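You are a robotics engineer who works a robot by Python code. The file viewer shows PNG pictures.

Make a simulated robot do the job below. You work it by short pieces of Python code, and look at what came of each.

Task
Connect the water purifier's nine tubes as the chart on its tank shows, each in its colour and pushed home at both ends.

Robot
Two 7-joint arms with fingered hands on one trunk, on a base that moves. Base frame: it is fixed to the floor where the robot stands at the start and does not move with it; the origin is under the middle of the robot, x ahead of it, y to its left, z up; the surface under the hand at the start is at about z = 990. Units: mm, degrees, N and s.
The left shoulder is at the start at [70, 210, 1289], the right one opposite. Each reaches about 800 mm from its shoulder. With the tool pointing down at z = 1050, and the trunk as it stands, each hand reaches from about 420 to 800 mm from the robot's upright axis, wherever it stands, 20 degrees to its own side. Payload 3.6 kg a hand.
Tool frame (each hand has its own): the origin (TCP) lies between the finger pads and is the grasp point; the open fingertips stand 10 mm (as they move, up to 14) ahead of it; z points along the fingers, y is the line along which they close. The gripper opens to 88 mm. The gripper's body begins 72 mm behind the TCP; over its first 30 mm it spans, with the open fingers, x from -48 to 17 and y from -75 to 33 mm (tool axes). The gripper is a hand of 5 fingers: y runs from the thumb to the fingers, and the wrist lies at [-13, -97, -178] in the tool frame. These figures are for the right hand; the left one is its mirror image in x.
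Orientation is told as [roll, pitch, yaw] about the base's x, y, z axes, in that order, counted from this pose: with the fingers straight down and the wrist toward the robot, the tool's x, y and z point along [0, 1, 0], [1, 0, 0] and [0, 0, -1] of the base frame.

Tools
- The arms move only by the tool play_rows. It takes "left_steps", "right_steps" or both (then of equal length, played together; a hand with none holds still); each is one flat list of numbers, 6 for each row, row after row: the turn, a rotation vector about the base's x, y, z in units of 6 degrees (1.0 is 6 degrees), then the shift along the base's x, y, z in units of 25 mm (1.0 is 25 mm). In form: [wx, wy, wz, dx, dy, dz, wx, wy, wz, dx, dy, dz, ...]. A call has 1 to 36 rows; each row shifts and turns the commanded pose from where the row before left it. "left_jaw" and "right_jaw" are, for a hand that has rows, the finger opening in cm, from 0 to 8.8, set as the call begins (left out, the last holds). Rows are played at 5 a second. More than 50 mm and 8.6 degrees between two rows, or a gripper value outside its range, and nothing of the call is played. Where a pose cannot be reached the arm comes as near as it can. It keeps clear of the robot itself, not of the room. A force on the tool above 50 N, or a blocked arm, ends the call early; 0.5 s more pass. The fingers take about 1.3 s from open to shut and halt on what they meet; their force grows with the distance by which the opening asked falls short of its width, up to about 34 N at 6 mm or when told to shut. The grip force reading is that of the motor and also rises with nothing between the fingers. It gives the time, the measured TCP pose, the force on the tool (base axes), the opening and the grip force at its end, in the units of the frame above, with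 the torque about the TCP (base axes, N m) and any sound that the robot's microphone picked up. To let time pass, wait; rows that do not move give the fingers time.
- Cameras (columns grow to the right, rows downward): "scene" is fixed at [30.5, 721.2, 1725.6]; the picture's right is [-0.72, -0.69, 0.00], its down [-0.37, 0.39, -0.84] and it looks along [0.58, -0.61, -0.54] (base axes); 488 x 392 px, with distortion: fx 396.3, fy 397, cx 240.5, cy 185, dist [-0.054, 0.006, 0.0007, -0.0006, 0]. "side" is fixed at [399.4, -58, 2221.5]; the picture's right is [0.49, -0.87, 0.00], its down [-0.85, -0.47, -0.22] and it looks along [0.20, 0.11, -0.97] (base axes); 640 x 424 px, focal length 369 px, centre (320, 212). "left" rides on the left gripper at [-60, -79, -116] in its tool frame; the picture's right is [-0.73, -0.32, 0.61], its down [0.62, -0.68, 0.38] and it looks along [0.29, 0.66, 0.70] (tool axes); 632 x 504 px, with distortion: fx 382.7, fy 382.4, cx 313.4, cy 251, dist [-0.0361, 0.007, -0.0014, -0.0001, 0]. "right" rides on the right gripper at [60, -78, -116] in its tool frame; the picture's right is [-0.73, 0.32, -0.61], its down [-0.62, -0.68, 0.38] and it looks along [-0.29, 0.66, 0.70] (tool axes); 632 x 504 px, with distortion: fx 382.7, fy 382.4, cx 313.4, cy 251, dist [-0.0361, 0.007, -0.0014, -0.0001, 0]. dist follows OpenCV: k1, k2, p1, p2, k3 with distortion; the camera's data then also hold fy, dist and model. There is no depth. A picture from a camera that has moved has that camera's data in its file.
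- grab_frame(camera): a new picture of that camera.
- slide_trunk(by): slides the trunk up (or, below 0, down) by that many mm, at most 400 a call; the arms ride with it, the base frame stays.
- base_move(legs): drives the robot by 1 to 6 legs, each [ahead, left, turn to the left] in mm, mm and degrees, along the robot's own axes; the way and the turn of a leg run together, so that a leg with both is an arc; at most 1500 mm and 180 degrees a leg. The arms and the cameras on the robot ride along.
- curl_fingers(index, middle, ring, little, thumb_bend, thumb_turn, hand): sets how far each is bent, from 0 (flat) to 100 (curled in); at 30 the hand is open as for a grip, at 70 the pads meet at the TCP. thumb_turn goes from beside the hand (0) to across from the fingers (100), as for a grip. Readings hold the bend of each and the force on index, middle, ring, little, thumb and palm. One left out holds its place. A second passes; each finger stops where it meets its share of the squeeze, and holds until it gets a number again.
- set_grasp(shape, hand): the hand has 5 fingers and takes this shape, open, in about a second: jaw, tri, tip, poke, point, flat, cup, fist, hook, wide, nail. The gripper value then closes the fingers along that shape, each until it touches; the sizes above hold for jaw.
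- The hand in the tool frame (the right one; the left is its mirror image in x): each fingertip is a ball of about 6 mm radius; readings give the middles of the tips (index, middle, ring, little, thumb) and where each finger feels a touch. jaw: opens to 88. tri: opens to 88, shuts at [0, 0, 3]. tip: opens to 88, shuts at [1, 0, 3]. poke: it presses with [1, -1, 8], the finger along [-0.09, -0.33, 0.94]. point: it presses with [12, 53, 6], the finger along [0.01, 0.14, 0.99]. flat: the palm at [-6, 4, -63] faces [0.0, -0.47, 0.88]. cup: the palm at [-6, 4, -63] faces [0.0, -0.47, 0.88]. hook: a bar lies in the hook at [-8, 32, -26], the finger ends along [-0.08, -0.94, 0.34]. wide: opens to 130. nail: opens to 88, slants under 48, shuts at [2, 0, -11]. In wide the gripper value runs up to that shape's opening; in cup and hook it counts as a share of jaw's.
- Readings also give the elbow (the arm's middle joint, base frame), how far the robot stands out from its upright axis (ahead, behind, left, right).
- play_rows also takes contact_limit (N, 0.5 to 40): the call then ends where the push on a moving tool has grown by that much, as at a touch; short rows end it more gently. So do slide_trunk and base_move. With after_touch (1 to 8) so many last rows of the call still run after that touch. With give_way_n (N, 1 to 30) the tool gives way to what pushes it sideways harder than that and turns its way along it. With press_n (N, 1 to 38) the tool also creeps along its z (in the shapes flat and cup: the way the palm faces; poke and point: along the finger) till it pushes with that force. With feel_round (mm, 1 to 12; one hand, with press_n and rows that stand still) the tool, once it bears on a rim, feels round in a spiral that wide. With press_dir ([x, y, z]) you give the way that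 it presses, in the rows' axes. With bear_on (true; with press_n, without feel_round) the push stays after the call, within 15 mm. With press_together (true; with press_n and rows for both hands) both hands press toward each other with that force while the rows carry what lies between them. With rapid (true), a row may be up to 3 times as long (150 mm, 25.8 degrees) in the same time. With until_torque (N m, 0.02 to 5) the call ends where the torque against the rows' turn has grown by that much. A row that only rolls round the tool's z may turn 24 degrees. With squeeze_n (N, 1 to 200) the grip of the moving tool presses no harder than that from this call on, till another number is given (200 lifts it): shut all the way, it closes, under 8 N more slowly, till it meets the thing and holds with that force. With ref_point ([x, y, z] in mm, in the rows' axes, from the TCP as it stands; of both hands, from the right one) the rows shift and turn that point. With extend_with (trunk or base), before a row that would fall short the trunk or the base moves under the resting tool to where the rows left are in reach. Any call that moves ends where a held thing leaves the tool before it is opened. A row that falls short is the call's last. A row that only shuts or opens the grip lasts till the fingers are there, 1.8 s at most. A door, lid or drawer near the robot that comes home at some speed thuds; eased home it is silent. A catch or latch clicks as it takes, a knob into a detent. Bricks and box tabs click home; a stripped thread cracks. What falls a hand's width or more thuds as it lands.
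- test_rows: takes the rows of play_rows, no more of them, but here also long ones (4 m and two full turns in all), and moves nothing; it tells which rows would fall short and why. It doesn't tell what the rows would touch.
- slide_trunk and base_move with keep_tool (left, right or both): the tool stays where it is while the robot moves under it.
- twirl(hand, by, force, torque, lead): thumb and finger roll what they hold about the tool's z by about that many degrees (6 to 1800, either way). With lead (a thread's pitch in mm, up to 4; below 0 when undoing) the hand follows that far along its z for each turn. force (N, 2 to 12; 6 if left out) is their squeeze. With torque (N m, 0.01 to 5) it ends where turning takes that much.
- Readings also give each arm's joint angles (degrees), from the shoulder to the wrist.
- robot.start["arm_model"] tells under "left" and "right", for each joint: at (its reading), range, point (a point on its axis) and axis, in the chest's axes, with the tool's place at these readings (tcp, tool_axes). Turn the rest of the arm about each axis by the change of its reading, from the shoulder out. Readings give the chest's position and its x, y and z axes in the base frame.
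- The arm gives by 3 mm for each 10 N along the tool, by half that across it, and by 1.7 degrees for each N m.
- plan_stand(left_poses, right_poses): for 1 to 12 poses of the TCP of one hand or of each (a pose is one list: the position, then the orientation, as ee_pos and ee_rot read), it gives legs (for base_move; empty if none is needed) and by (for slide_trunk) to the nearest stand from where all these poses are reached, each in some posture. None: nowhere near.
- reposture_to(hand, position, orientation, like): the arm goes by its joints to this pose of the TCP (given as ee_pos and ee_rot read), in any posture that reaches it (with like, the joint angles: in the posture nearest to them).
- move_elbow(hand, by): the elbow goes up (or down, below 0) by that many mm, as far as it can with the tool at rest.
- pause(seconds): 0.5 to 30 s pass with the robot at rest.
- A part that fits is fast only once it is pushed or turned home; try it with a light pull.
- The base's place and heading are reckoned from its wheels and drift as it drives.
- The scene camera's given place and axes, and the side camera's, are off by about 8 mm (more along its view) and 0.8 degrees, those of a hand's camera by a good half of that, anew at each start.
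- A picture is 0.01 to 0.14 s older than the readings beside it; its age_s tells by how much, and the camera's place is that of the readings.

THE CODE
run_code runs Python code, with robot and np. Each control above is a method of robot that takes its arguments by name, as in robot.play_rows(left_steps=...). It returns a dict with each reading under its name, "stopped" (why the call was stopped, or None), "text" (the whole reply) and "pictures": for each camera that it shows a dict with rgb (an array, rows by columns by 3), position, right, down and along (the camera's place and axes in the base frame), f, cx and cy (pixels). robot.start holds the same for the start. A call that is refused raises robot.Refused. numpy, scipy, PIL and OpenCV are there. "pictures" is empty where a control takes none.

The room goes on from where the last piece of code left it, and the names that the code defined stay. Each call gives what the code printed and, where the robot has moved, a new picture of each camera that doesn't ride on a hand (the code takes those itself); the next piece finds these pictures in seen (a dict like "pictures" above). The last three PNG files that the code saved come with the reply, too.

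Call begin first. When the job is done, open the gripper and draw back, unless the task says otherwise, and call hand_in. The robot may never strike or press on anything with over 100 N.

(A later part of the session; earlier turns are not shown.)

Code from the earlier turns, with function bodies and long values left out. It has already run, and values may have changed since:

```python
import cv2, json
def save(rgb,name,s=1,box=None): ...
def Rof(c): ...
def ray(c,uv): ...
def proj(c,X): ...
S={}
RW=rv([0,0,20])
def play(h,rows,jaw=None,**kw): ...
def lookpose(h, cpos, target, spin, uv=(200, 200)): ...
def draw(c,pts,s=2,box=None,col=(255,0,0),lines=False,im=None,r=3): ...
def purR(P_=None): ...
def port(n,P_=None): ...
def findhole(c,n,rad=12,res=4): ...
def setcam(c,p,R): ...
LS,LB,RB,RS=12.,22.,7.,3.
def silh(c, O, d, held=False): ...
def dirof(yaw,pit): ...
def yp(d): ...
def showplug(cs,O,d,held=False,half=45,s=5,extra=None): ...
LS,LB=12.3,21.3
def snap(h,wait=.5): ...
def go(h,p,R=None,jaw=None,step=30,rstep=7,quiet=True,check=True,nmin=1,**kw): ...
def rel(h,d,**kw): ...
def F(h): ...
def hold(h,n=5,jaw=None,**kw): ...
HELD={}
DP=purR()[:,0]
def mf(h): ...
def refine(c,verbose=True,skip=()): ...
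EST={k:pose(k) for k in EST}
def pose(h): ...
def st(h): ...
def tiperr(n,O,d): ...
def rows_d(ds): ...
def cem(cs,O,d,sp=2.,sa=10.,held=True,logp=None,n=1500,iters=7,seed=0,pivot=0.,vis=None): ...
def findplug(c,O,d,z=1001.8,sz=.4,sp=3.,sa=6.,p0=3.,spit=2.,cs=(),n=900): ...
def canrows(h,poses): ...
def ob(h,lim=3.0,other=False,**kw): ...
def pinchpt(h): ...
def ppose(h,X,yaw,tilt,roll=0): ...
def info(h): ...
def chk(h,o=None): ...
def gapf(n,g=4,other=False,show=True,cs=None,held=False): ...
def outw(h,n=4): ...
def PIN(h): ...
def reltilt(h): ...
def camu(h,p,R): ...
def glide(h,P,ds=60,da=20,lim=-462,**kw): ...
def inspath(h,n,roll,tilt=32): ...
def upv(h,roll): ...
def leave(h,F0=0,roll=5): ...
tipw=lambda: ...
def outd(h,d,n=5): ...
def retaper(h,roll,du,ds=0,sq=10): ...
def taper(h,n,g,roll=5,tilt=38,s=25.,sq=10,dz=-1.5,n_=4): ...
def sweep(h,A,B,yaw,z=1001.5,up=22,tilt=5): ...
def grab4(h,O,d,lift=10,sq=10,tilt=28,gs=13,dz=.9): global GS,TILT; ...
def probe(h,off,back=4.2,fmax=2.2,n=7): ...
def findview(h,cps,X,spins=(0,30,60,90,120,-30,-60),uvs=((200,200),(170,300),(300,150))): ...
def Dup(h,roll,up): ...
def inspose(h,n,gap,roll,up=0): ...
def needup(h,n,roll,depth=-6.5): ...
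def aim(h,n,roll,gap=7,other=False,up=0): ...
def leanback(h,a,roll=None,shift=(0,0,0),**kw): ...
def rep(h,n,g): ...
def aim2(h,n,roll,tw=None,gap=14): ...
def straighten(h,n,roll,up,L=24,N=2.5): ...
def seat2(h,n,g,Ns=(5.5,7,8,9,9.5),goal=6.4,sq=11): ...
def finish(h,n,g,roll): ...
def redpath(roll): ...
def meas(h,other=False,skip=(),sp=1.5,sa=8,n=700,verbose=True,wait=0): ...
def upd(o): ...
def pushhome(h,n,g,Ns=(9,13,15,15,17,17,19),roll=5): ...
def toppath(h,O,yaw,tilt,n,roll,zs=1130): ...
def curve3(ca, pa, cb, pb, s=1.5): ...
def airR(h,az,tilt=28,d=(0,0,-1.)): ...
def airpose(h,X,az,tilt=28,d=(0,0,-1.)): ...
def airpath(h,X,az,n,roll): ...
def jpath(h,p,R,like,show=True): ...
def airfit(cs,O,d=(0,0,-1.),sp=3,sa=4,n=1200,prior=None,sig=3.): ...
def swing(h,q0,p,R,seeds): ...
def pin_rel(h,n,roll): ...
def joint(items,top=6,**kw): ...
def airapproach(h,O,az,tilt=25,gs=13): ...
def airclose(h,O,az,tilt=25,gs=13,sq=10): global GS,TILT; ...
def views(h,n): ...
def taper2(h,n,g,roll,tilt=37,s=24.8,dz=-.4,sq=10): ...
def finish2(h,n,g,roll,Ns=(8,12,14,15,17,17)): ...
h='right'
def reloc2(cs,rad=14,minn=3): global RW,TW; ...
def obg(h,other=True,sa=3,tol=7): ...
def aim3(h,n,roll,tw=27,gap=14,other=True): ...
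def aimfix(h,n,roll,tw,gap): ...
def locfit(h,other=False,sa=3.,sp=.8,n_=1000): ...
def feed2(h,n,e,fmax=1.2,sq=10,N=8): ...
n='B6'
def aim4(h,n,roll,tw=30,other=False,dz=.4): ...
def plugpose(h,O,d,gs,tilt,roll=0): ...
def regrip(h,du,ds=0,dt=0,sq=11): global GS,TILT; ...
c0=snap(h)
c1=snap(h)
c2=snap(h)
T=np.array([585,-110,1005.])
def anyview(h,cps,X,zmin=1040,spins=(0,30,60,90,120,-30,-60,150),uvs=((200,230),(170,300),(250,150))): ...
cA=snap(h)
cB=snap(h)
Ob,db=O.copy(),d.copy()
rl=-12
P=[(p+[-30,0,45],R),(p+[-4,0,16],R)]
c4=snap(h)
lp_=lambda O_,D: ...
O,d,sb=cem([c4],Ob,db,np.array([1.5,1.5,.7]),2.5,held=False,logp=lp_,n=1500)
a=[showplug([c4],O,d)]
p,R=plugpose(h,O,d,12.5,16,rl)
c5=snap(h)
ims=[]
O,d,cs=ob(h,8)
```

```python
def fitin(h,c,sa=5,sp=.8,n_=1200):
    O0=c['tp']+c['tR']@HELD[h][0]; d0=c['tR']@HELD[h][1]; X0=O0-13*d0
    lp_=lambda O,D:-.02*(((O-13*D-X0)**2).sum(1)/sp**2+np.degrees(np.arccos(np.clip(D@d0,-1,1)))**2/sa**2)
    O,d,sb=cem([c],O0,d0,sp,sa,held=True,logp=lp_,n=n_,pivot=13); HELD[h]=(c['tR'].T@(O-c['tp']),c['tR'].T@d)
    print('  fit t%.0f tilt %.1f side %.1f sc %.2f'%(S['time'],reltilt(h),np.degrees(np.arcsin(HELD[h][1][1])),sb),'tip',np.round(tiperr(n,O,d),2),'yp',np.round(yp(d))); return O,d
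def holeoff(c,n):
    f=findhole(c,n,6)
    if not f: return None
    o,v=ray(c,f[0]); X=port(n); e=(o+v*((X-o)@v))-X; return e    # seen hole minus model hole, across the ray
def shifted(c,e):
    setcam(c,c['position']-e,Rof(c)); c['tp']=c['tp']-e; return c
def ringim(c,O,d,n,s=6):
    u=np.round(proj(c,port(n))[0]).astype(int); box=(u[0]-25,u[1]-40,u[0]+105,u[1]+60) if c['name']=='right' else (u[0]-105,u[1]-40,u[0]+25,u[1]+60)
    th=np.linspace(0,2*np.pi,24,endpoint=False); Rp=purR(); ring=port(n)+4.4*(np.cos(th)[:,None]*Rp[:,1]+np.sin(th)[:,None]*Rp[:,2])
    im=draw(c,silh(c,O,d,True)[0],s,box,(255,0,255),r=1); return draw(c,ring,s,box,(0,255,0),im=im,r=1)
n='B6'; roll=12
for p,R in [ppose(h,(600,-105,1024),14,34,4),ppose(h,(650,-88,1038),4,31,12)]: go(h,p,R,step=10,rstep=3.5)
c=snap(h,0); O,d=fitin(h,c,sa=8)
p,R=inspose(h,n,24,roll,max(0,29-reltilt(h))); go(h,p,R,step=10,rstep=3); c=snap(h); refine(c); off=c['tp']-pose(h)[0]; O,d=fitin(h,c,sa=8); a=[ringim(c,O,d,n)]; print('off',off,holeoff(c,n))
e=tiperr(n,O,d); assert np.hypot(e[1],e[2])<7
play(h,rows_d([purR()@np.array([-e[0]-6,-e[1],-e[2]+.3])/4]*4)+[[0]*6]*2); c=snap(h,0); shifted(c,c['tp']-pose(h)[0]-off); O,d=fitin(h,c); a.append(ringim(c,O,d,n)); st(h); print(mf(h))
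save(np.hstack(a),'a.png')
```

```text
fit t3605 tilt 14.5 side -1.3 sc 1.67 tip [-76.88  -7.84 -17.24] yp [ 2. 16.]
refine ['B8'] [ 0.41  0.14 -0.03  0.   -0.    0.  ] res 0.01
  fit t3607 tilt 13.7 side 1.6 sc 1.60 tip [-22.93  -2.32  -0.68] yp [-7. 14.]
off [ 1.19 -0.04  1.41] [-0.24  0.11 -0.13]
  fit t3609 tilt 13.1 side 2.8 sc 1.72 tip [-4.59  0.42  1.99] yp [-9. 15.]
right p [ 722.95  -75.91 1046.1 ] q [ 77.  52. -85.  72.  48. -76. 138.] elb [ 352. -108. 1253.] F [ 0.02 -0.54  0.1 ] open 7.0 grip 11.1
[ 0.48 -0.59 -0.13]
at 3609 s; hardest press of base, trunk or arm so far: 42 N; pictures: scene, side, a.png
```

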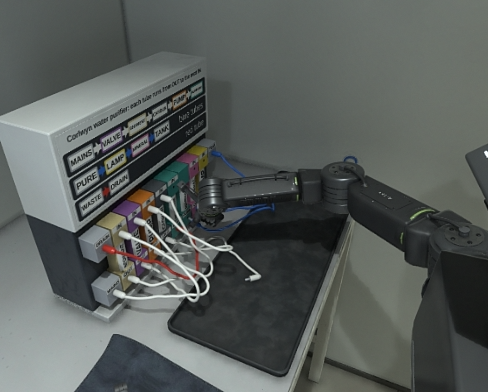

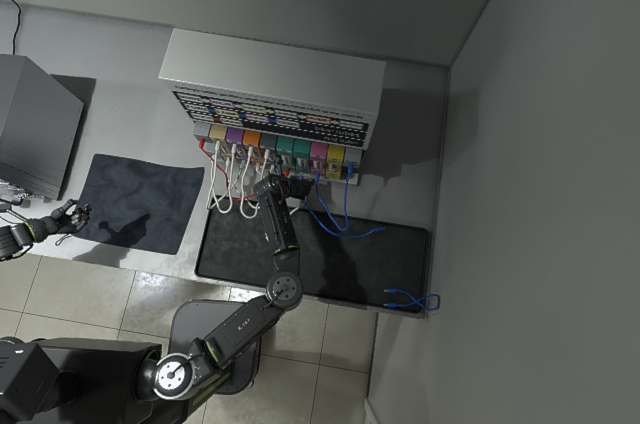

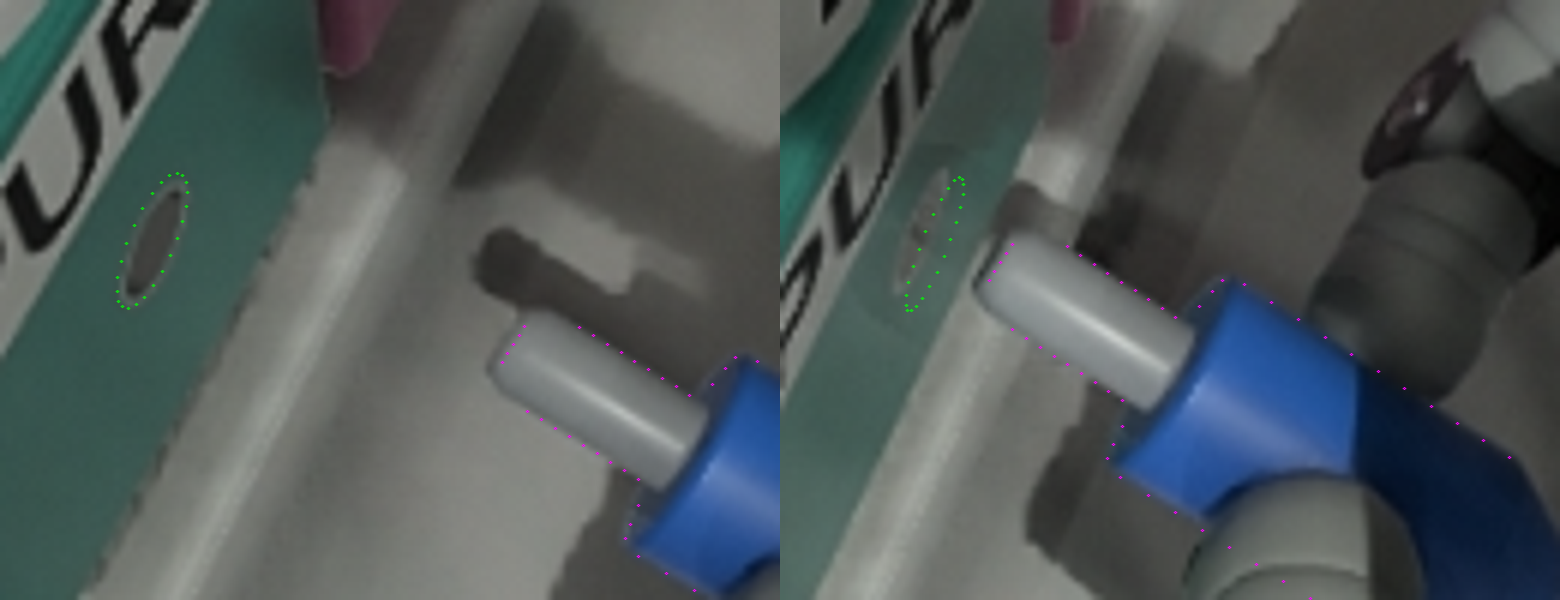

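```python
adv=feed2(h,n,np.array([-5.4,.55,1.5]),sq=11,N=9); c=snap(h,0); shifted(c,c['tp']-pose(h)[0]-off); O,d=fitin(h,c); save(ringim(c,O,d,n),'a.png')
```

```text
adv -2.0 [-0.2  0.3 -0.3]
   adv -1.0 [-0.2  0.1 -0.3]
   adv 0.0 [0.2 0.1 0.1]
   adv 1.0 [ 0.   0.2 -0.1]
   adv 2.0 [-0.7 -0.3 -0.2]
   adv 3.0 [-0.7 -0.1 -0.4]
   adv 4.0 [-4.2 -0.1 -0.7]
  fit t3619 tilt 7.4 side 0.3 sc 1.59 tip [2.3  0.49 3.29] yp [-8. 21.]
at 3619 s; hardest press of base, trunk or arm so far: 42 N; pictures: scene, side, a.png
```

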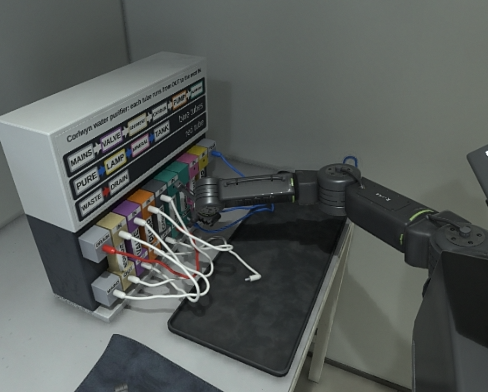

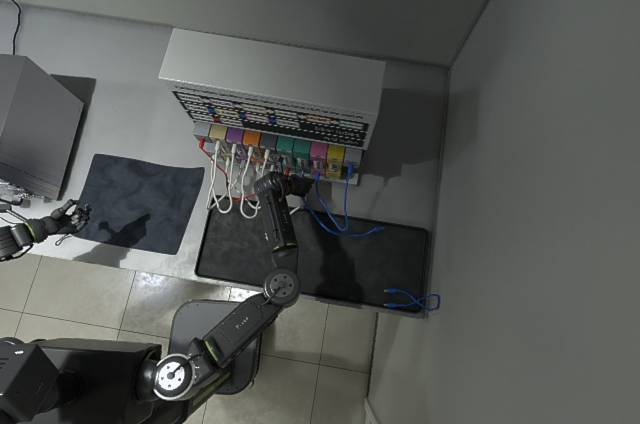

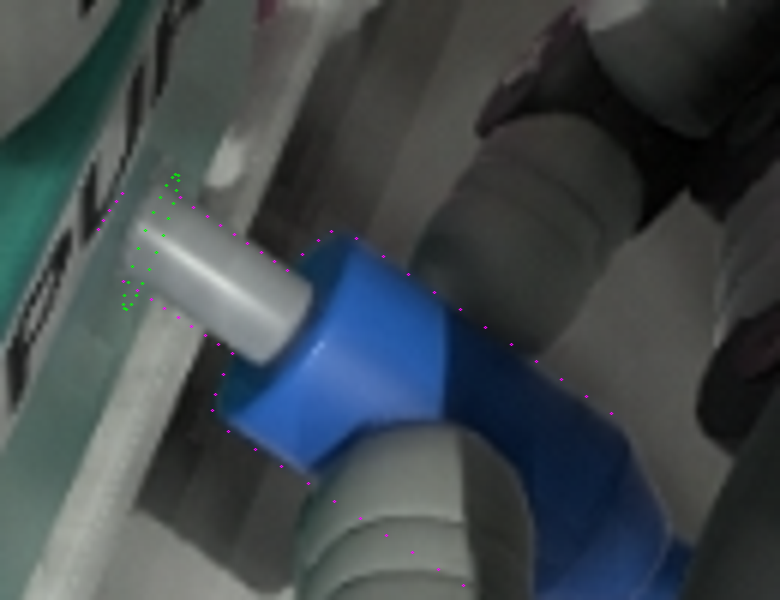

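```python
ims=[]; o=play(h,rows_d([np.array([0,-2.5,7.3])/12]*12)+[[0]*6]*3,press_n=2.5,press_dir=[float(x) for x in RW@DP]); chk(h,o); g=rep(h,n,10.5); info(h); st(h)
c=snap(h,0); save(c['rgb'],'b.png',4,box=(200,230,400,380))
```

```text
gap 10.3 [-2.9  5.1] sc 1.73 s 11.0 ff 7.7 7.8
     pinch [-21.3  -0.4   2. ] F [-1.6  0.4 -1.1] dff -0.1 cam -21
   bend [74.0, 100.0] [50.0, 100.0] I [2.5, 9.1, -9.4] M [-7.1, -1.8, -49.7] T [2.7, -10.6, -11.7] ff [7.7, 0.0, 7.8] touch [[0.3, 5.9, -6.8], [0.5, -6.9, -8.1]]
right p [ 731.03  -78.55 1051.2 ] q [ 78.  50. -84.  69.  48. -76. 135.] elb [ 356.  -99. 1257.] F [-3.92  0.32 -1.2 ] open 6.7 grip 10.8
at 3622 s; hardest press of base, trunk or arm so far: 42 N; pictures: scene, side, b.png
```

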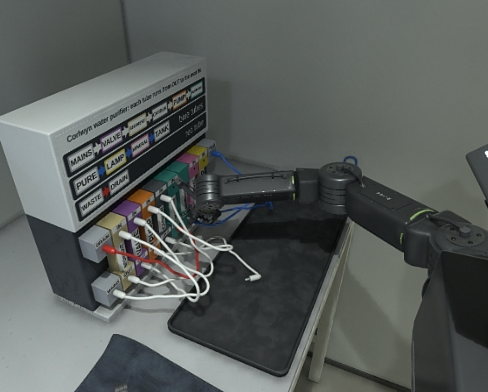

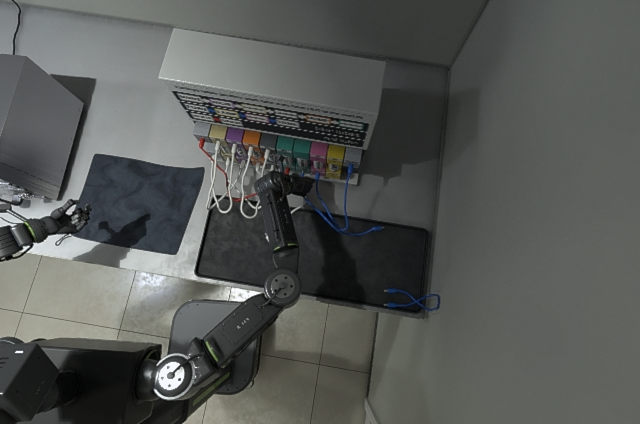

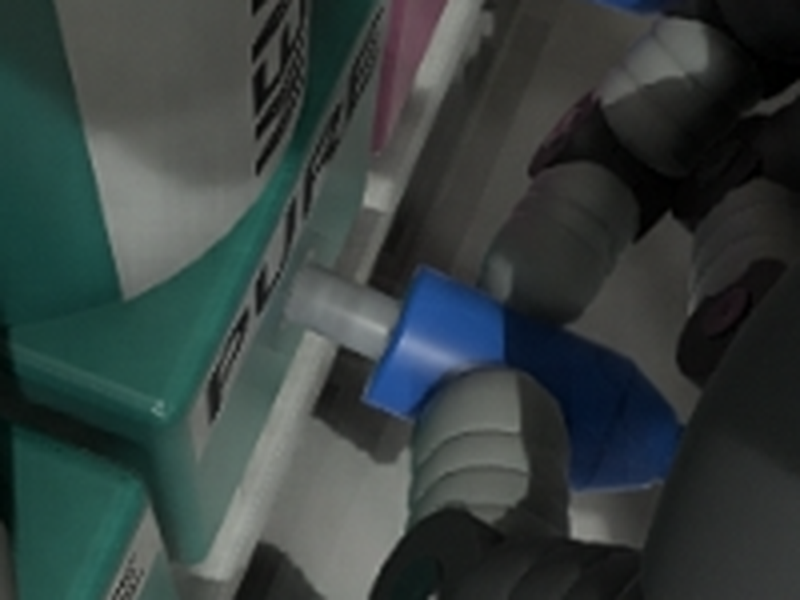

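```python
leanback(h,3,press_n=2.5,press_dir=[float(x) for x in RW@DP]); g=rep(h,n,g); g=seat2(h,n,g,Ns=(5.5,6.5,7.5,8.5,9)); info(h)
c=snap(h,0); save(c['rgb'],'b.png',4,box=(200,230,400,380))
```

```text
gap 10.5 [-3.9  3. ] sc 1.89 s 11.1 ff 9.5 9.4
     pinch [-21.6  -0.2   2.3] F [-2.7 -0.2 -0.1] dff 0.1 cam -26
   wig adv 2.8 F [-5.   0.  -0.5] []
   gap 9.4 [-3.2  3.1] sc 1.83 s 10.3 ff 9.6 9.9
     pinch [-19.7  -1.1   3.6] F [-5.  -0.1 -0.5] dff -0.3 cam -25
   wig adv 1.8 F [-5.3 -0.2  0.7] []
   gap 8.6 [-2.3  4.2] sc 1.70 s 9.1 ff 9.4 9.5
     pinch [-17.7  -0.2   4.3] F [-5.3 -0.4  0.7] dff -0.1 cam -24
STOPPED: stopped in row 15 (right hand): the held thing left the tool; the commanded pose is now th
   wig adv 4.3 F [-2.9 -1.   4.7] []
Traceback (most recent call last):
  File "code439", line 1, in <module>
    leanback(h,3,press_n=2.5,press_dir=[float(x) for x in RW@DP]); g=rep(h,n,g); g=seat2(h,n,g,Ns=(5.5,6.5,7.5,8.5,9)); info(h)
                                                                                   ~~~~~^^^^^^^^^^^^^^^^^^^^^^^^^^^^^^
  File "code291", line 5, in seat2
    o=wig(h,N,1.3,squeeze_n=sq); chk(h,o); g=rep(h,n,g)
                                 ~~~^^^^^
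  File "code123", line 2, in chk
    if (o and o.get('stopped') and 'left the tool' in o['stopped']) or S[h+'_finger forces'][4]<.6: raise RuntimeError('lost')
                                                                                                    ^^^^^^^^^^^^^^^^^^^^^^^^^^
RuntimeError: lost
at 3635 s; hardest press of base, trunk or arm so far: 42 N; pictures: scene, side
```

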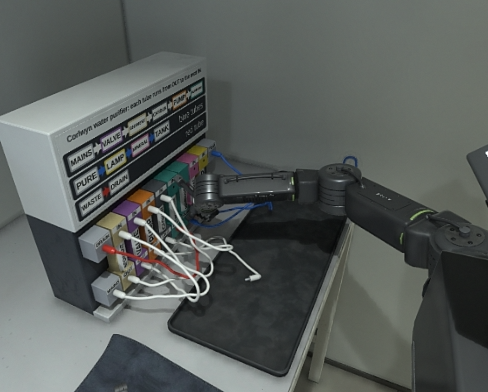

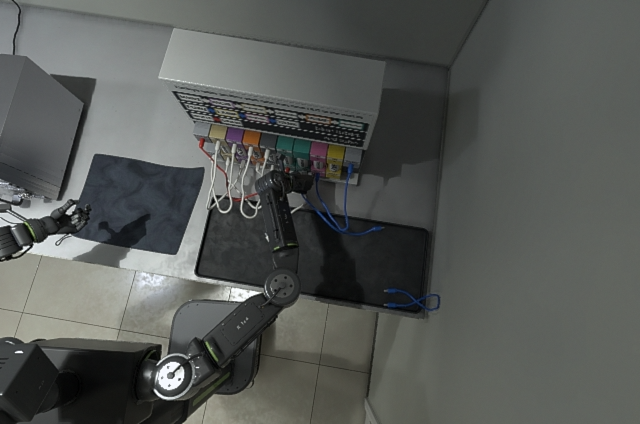

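```python
c=snap(h); info(h); print(mf(h),pin_rel(h,n,roll)); save(c['rgb'],'b.png',4,box=(200,230,400,380))
```

```text
bend [77.0, 100.0] [53.0, 100.0] I [5.5, 2.2, -12.3] M [-7.1, -1.8, -49.7] T [3.3, -4.5, -12.6] ff [0.0, 0.0, 0.1] touch []
[-1.14 -0.13  2.11] [-12.8   6.6  -0.7]
at 3636 s; hardest press of base, trunk or arm so far: 42 N; pictures: scene, side, b.png
```

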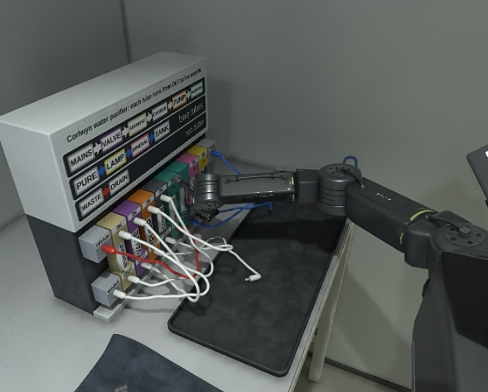

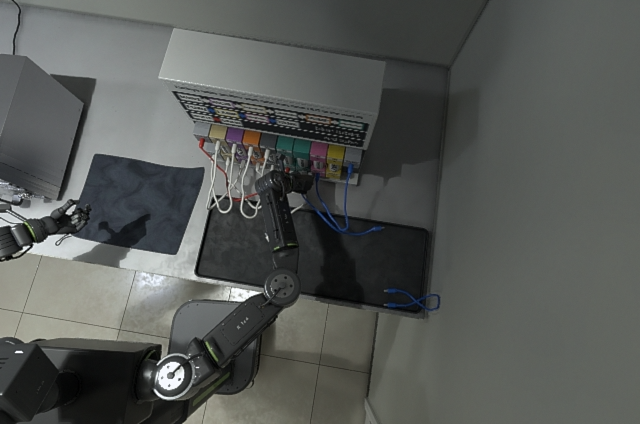

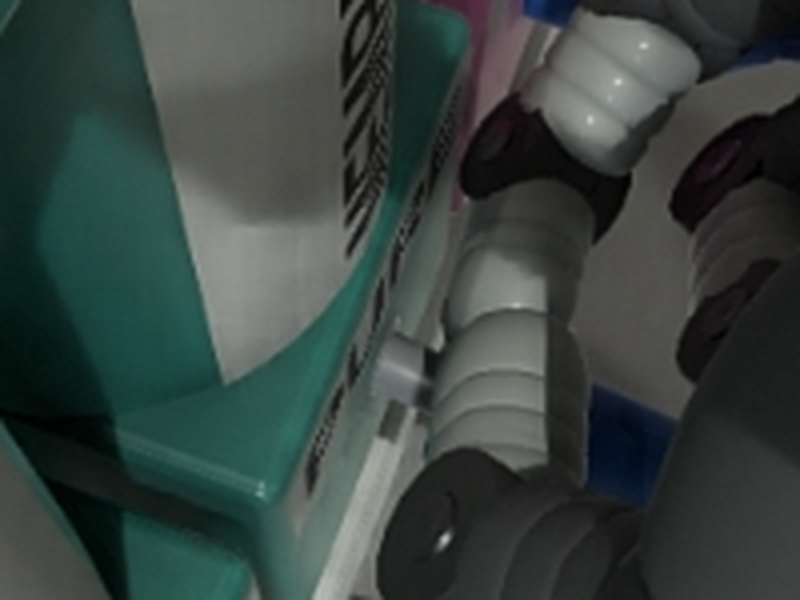

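```python
import inspect, types
fs=[k for k,v in globals().items() if isinstance(v,types.FunctionType)]
out=[]
for k in fs:
    try: out.append(k+str(inspect.signature(globals()[k])))
    except Exception as e: out.append(k)
print('; '.join(out))
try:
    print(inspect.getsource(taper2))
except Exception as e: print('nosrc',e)
```

```text
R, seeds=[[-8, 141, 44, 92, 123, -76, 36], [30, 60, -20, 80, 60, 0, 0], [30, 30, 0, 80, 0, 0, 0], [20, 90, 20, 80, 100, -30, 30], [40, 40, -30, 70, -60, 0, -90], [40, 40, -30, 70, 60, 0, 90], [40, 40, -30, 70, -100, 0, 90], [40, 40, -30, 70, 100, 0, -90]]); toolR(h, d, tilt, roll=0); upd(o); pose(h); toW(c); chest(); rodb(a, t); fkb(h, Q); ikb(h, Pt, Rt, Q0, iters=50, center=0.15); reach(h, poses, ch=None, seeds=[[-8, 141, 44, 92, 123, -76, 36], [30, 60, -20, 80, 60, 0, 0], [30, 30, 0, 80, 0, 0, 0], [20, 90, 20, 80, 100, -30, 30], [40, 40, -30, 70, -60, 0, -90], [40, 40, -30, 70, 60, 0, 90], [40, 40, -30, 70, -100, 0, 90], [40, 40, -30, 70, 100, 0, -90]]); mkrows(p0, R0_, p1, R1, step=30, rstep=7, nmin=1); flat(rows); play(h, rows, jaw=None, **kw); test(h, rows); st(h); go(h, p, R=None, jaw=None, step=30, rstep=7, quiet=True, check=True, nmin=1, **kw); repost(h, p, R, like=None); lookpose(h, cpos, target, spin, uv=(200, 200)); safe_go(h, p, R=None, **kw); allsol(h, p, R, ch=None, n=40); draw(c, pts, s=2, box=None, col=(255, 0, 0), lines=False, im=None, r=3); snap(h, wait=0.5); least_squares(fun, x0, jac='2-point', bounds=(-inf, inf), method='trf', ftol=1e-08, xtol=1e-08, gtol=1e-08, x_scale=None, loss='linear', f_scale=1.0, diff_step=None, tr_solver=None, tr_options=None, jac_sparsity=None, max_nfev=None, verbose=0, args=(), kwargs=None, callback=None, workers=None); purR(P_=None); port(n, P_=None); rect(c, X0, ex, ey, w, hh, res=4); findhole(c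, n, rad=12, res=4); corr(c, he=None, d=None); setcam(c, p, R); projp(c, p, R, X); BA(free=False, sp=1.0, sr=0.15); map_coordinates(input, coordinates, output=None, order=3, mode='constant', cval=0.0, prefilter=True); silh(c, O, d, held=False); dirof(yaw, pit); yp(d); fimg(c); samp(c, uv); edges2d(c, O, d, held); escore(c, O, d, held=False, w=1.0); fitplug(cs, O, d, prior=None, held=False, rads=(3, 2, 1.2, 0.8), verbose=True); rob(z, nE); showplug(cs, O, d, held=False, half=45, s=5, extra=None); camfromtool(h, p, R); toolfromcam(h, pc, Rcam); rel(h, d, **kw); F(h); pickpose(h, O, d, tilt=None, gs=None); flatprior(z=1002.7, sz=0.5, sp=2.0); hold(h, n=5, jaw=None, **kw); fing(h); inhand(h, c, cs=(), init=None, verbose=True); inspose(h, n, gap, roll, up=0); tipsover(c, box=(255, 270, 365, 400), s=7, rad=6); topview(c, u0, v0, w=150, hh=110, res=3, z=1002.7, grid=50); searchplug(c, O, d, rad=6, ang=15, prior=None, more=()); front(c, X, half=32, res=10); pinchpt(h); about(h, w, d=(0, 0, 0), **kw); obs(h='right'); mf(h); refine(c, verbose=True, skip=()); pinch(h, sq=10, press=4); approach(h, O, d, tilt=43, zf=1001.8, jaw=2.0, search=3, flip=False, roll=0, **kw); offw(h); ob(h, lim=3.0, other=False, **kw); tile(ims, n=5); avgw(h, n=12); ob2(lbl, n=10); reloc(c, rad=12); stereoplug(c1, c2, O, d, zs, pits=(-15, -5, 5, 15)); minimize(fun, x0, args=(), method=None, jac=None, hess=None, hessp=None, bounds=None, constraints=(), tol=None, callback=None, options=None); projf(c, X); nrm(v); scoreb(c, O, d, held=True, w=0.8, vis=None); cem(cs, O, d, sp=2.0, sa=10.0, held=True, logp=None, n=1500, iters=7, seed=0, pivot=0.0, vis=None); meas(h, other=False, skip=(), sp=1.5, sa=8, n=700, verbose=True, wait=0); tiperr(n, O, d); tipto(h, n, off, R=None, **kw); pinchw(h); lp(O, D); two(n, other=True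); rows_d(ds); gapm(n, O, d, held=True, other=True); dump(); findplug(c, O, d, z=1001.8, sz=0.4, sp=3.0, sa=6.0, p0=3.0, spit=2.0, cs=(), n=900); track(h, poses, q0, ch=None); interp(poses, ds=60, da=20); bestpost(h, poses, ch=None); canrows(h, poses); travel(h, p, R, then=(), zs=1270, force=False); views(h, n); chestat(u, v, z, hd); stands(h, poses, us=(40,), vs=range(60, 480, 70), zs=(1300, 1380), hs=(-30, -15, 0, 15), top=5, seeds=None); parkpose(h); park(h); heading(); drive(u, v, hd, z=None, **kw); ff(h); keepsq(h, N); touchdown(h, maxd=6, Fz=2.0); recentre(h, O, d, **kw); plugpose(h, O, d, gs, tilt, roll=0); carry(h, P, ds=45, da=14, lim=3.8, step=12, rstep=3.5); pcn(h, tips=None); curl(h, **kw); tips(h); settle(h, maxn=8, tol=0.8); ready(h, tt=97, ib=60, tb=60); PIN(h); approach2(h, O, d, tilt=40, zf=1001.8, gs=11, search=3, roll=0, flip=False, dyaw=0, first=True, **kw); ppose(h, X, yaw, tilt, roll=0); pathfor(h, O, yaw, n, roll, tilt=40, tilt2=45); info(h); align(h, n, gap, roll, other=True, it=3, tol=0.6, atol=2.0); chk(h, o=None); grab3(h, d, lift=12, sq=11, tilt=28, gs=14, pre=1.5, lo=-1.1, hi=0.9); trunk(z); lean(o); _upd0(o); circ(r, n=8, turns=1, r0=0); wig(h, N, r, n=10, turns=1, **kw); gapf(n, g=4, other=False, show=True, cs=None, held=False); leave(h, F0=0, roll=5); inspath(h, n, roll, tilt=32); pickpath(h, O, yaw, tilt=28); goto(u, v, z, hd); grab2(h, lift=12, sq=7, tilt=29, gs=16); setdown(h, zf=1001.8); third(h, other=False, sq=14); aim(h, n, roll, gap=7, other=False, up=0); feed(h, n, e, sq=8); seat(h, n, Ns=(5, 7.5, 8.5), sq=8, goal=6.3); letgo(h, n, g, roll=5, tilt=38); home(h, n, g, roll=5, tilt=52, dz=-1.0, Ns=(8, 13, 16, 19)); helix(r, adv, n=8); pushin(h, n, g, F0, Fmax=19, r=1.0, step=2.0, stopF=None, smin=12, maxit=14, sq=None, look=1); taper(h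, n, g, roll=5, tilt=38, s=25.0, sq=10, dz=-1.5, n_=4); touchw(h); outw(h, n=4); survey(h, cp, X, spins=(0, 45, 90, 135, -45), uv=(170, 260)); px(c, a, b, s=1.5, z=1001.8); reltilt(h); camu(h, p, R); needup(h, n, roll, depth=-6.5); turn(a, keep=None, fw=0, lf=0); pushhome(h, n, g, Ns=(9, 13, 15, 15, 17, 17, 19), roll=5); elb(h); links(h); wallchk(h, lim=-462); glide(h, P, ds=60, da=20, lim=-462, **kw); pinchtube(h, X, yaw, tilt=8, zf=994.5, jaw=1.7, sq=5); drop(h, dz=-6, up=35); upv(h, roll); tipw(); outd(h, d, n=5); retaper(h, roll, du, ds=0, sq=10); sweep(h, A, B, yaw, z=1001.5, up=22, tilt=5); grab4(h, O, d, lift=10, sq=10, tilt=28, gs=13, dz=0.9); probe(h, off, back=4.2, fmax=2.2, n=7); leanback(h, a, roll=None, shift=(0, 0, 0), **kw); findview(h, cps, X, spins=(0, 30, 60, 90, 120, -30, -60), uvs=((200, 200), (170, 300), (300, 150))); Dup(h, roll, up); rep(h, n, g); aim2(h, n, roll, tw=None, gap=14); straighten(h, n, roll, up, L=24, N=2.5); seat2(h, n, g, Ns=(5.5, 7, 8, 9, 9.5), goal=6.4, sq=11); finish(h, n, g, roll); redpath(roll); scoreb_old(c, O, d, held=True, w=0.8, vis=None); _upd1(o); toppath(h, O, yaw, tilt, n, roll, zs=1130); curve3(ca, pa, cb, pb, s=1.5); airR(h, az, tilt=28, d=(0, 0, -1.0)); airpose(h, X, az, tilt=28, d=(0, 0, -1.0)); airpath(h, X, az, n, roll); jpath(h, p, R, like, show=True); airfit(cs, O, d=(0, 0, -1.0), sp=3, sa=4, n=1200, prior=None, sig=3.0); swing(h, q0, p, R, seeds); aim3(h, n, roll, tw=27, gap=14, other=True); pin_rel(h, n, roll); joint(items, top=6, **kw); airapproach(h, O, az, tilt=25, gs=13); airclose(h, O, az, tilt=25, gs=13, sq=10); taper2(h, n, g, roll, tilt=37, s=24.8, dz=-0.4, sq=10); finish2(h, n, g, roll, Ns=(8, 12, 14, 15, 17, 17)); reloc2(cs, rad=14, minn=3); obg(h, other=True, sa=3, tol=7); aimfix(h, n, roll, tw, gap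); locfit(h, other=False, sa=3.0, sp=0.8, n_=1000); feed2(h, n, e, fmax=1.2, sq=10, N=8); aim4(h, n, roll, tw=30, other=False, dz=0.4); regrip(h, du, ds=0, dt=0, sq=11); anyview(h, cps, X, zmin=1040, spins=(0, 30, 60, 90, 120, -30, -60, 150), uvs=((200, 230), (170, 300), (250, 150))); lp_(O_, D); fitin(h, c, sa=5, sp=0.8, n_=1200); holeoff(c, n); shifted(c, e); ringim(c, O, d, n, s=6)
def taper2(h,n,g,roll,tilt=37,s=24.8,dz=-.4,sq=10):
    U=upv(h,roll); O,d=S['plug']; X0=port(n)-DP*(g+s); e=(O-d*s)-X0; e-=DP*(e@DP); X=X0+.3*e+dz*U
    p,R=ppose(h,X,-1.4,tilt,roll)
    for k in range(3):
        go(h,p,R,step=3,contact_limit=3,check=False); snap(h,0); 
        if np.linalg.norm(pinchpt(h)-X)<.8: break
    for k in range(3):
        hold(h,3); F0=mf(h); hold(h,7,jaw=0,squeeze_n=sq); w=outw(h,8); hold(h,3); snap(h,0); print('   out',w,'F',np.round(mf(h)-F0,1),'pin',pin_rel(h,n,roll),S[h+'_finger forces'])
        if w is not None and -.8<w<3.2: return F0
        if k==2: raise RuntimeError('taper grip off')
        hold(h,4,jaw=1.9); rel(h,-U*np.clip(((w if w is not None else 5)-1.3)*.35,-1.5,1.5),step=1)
at 3636 s; hardest press of base, trunk or arm so far: 42 N; pictures: none, as the robot has not moved
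```

```python
views(h,n); print(pin_rel(h,n,roll), mf(h)); info(h)
```

```text
[-12.8   6.6  -0.7] [-1.14 -0.13  2.11]
   bend [77.0, 100.0] [53.0, 100.0] I [5.5, 2.2, -12.3] M [-7.1, -1.8, -49.7] T [3.3, -4.5, -12.6] ff [0.0, 0.0, 0.1] touch []
at 3636 s; hardest press of base, trunk or arm so far: 42 N; pictures: b.png
```

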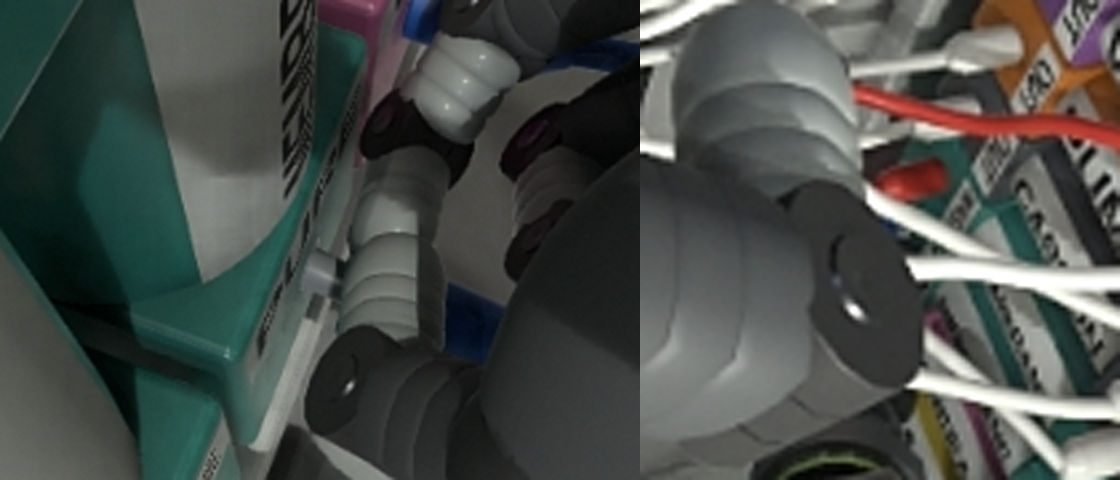

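```python
U=upv(h,roll)
play(h,rows_d([U*.5]*2)+[[0]*6]*2); hold(h,5,jaw=2.0,squeeze_n=20); print(mf(h))
g=gapf(n,8.5); print(S['plug'], yp(purR().T@S['plug'][1])); views(h,n); print(pin_rel(h,n,roll))
```

```text
[-0.29 -0.19  0.97]
   gap 7.6 [-1.9  0.5] sc 1.27 s 2.6 ff 0.0 0.0
(array([ 742.62,  -78.06, 1060.18]), array([ 1.  , -0.06,  0.01])) (np.float64(-1.9491262524000807), np.float64(0.4526745974672496))
[-10.2   7.1  -0.6]
at 3639 s; hardest press of base, trunk or arm so far: 42 N; pictures: scene, side, b.png
```

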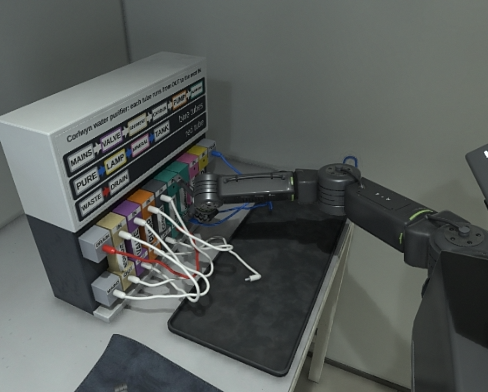

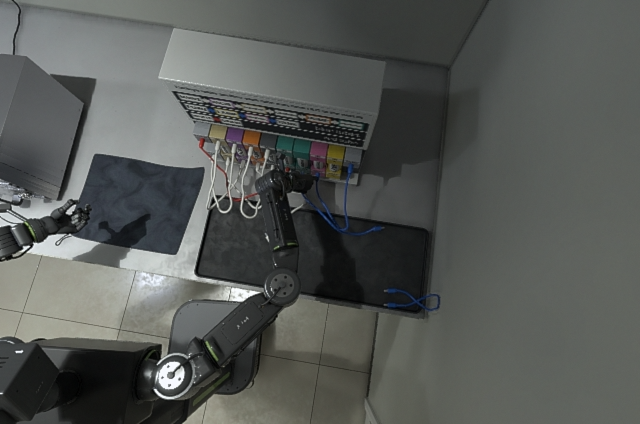

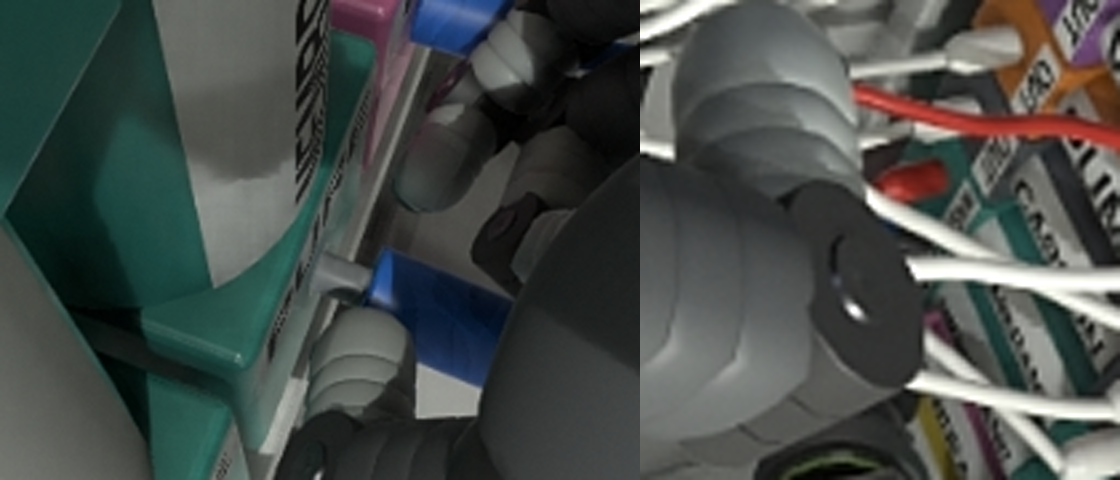

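```python
EST[h]=pose(h); p,R=ppose(h,port(n)-DP*(g+26),-1.4,37,roll); print(camu(h,p,R))
go(h,p+8*U,R,step=4,rstep=2,contact_limit=3); hold(h,2); g=gapf(n,g); print(pin_rel(h,n,roll),mf(h))
assert g<9
F0=taper2(h,n,g,roll); g=gapf(n,g,held=True); views(h,n); info(h)
```

```text
-50.93935817552644
   gap 8.1 [-1.7  2.8] sc 1.63 s 26.8 ff 0.0 0.1
[-34.8   7.9  -1.4] [ 0.52 -0.34  0.44]
   out 8.17446532858087 F [-1.2 -1.4  0. ] pin [-32.6  -0.4  -1. ] [10.3, 0.1, 0.0, 0.0, 9.3, 0.0]
   out 8.766537784034504 F [-2.6 -0.5 -0.1] pin [-32.9  -2.1  -1.4] [8.9, 0.0, 0.1, 0.0, 8.3, 0.1]
   out 7.285509390516863 F [ 0.2 -0.4  1.2] pin [-31.5  -3.4  -0.5] [9.3, 0.0, 0.0, 0.0, 9.0, 0.0]
Traceback (most recent call last):
  File "code446", line 5, in <module>
    F0=taper2(h,n,g,roll); g=gapf(n,g,held=True); views(h,n); info(h)
  File "code372", line 10, in taper2
    if k==2: raise RuntimeError('taper grip off')
             ^^^^^^^^^^^^^^^^^^^^^^^^^^^^^^^^^^^^
RuntimeError: taper grip off
at 3667 s; hardest press of base, trunk or arm so far: 42 N; pictures: scene, side
```

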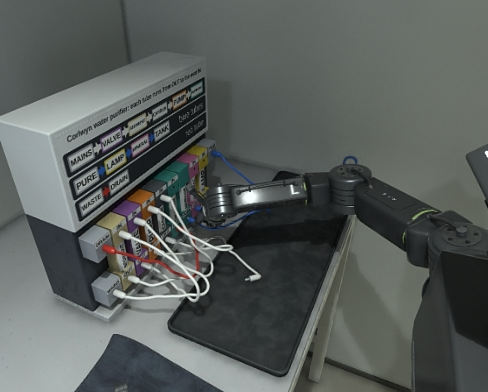

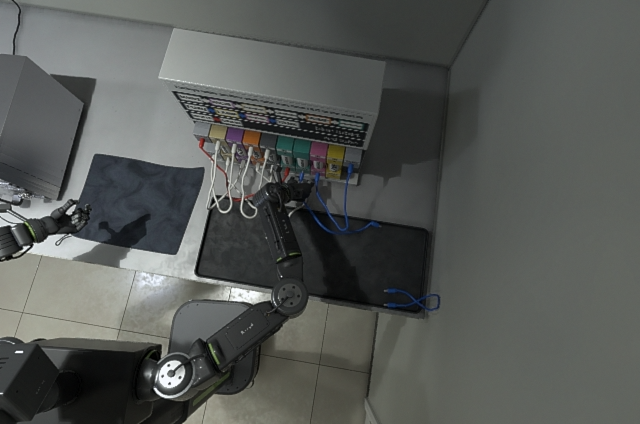

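```python
views(h,n); info(h); print(mf(h), S[h+'_opening']); g2=gapf(n,g,held=True); print(S['plug'])
c=snap(h,0); save(c['rgb'],'c.png',1.6)
```

```text
bend [74.0, 100.0] [50.0, 100.0] I [3.2, 9.6, -10.3] M [-6.2, -1.4, -47.9] T [1.4, -13.8, -11.9] ff [9.3, 0.0, 9.0] touch [[1.7, 5.3, -6.3], [2.2, -8.9, -6.4]]
[ 0.17 -0.43  1.36] 7.4
   gap 8.8 [-4.4  3.9] sc 1.69 s 22.9 ff 9.3 9.0
(array([ 741.36,  -78.49, 1059.96]), array([ 0.99, -0.1 ,  0.07]))
at 3667 s; hardest press of base, trunk or arm so far: 42 N; pictures: b.png, c.png
```

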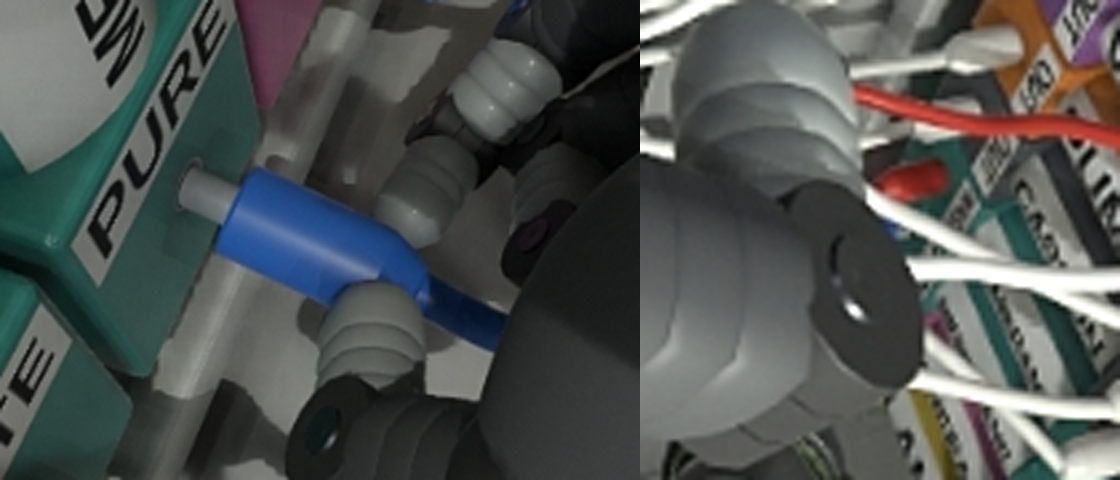

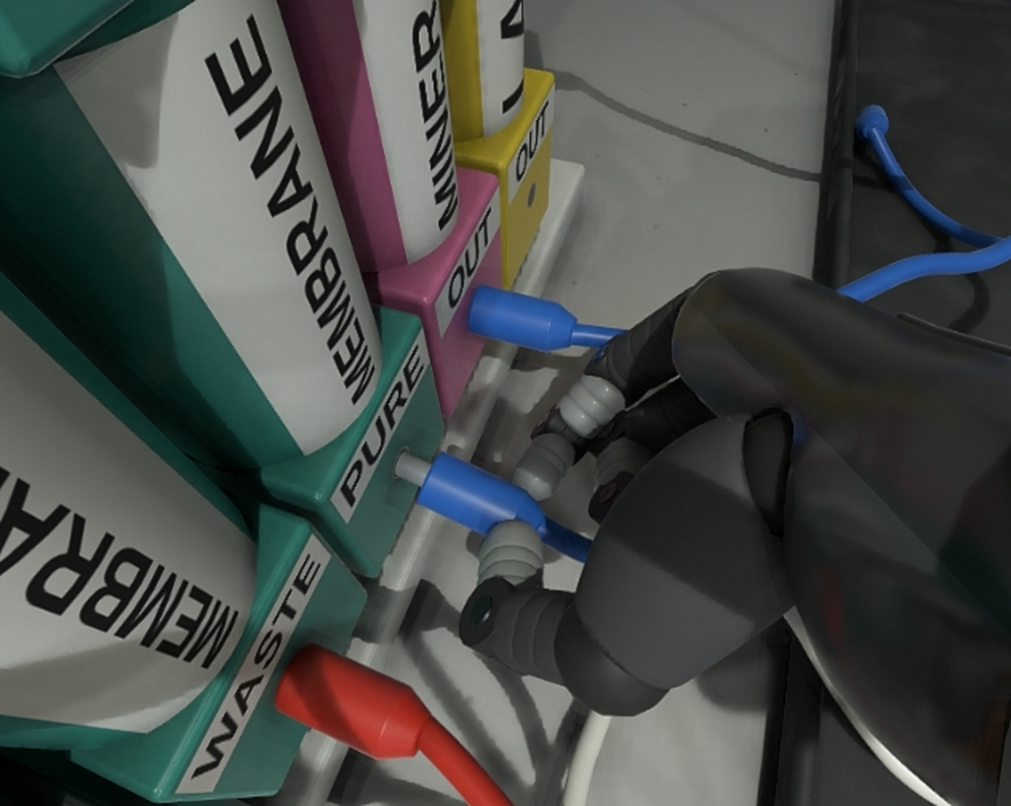

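```python
T=[];TP=[]
for k in range(10):
    hold(h,1); t=S[h+'_touch']
    if t[0] and t[4]: T.append([t[0],t[4]]); TP.append([S[h+'_fingertips'][0],S[h+'_fingertips'][4]])
T=np.array(T);TP=np.array(TP); print(np.round(T.mean(0),1),np.round(T.std(0),1),np.round(TP.mean(0),1),PIN(h))
c=snap(h,0); p,R=EST[h]; Y=np.cross(U,DP)
for X in list(T.mean(0))+list(TP.mean(0)):
    v=p+R@X-port(n); print(np.round([v@DP,v@U,v@Y],1))
O,d=S['plug']
pts=np.vstack([p+T.mean(0)@R.T,p+TP.mean(0)@R.T])
box=(230,255,380,365); im=draw(c,silh(c,O,d,False)[0],7,box,(255,0,255),r=1); im=draw(c,pts,7,box,(0,255,0),im=im,r=4)
for X in p+TP.mean(0)@R.T:
    u=proj(c,X)[0]; r=6*383/((X-c['position'])@c['along']); cv2.circle(im,(int((u[0]-box[0]+.5)*7),int((u[1]-box[1]+.5)*7)),int(r*7),(255,255,0),1)
im=draw(c,port(n)[None],7,box,(255,0,0),im=im,r=4)
save(im,'a.png')
```

```text
[[ 2.1  5.  -6.2]
 [ 1.9 -8.8 -6. ]] [[0.5 0.5 0.4]
 [0.3 0.3 0.3]] [[  3.2   9.6 -10.3]
 [  1.4 -13.8 -11.9]] [  2.1  -0.3 -10.3]
[-29.   -6.6  -5.8]
[-29.2  -7.    7.9]
[-30.5  -2.7 -10.4]
[-33.2  -2.6  13. ]
at 3670 s; hardest press of base, trunk or arm so far: 42 N; pictures: scene, side, a.png
```

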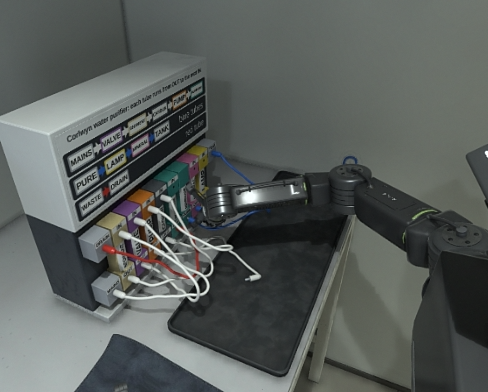

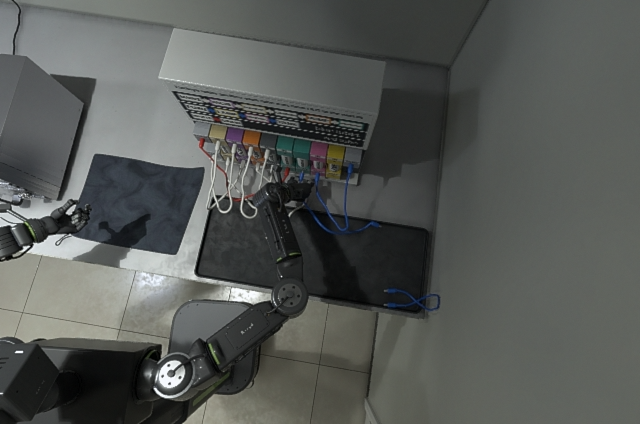

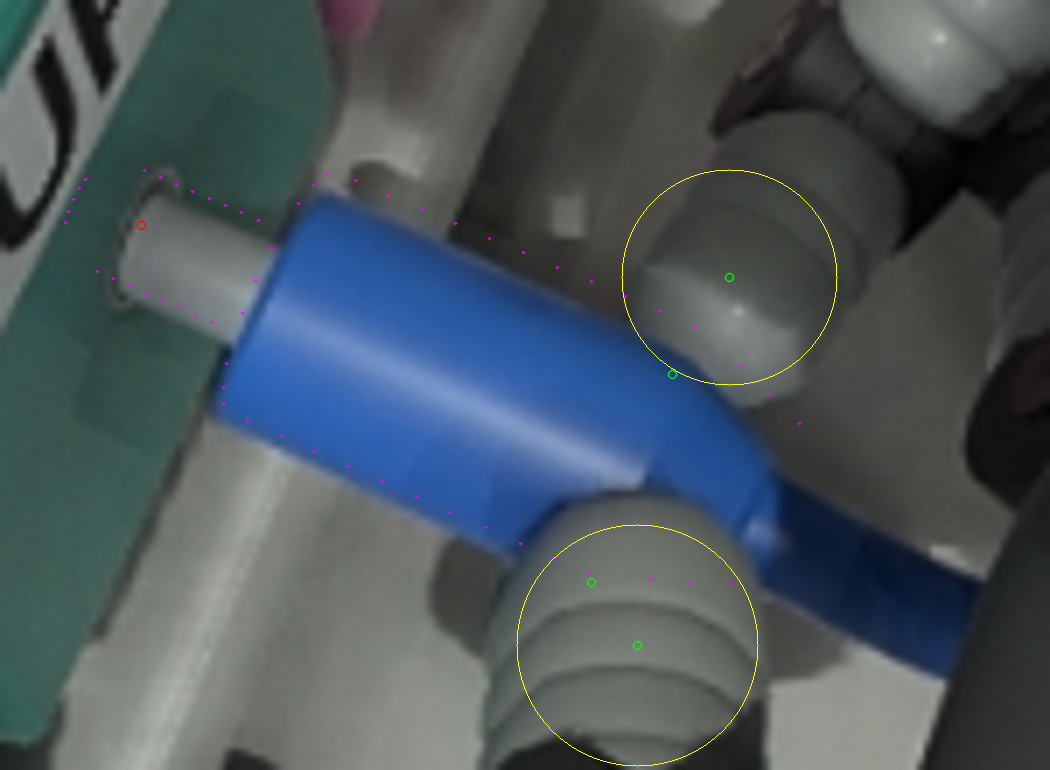

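```python
c=snap(h,0); print(RB,LB,LS,RS, c['position'], pose(h)[0]-EST[h][0])
box=(160,100,400,490); im=None
for k in ('B5','B7'):
    im=draw(c,silh(c,port(k),DP,False)[0],3,box,(255,255,0),im=im,r=1)
im=draw(c,silh(c,port(n)-8.8*DP,DP,False)[0],3,box,(255,0,255),im=im,r=1)
im=draw(c,np.array([port('B8'),port('B6')]),3,box,(0,255,0),im=im,r=3)
save(im,'a.png')
for k in ('B5','B7'):
    O_,d_,sb=cem([c],port(k),DP,np.array([1.5,3,3]),1.,held=False,n=1500); print(k,np.round(purR().T@(O_-port(k)),1),np.round(yp(d_),1),sb)
print(findhole(c,'B8',12), proj(c,port('B8')))
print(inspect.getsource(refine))
```

```text
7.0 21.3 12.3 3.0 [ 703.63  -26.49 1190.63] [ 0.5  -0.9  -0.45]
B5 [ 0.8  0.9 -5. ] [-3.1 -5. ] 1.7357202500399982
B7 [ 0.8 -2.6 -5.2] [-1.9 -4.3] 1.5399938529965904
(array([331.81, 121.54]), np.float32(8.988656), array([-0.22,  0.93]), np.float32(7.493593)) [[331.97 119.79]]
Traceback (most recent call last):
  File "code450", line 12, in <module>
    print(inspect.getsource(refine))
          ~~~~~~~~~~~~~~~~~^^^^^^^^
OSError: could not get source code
at 3670 s; hardest press of base, trunk or arm so far: 42 N; pictures: a.png
```

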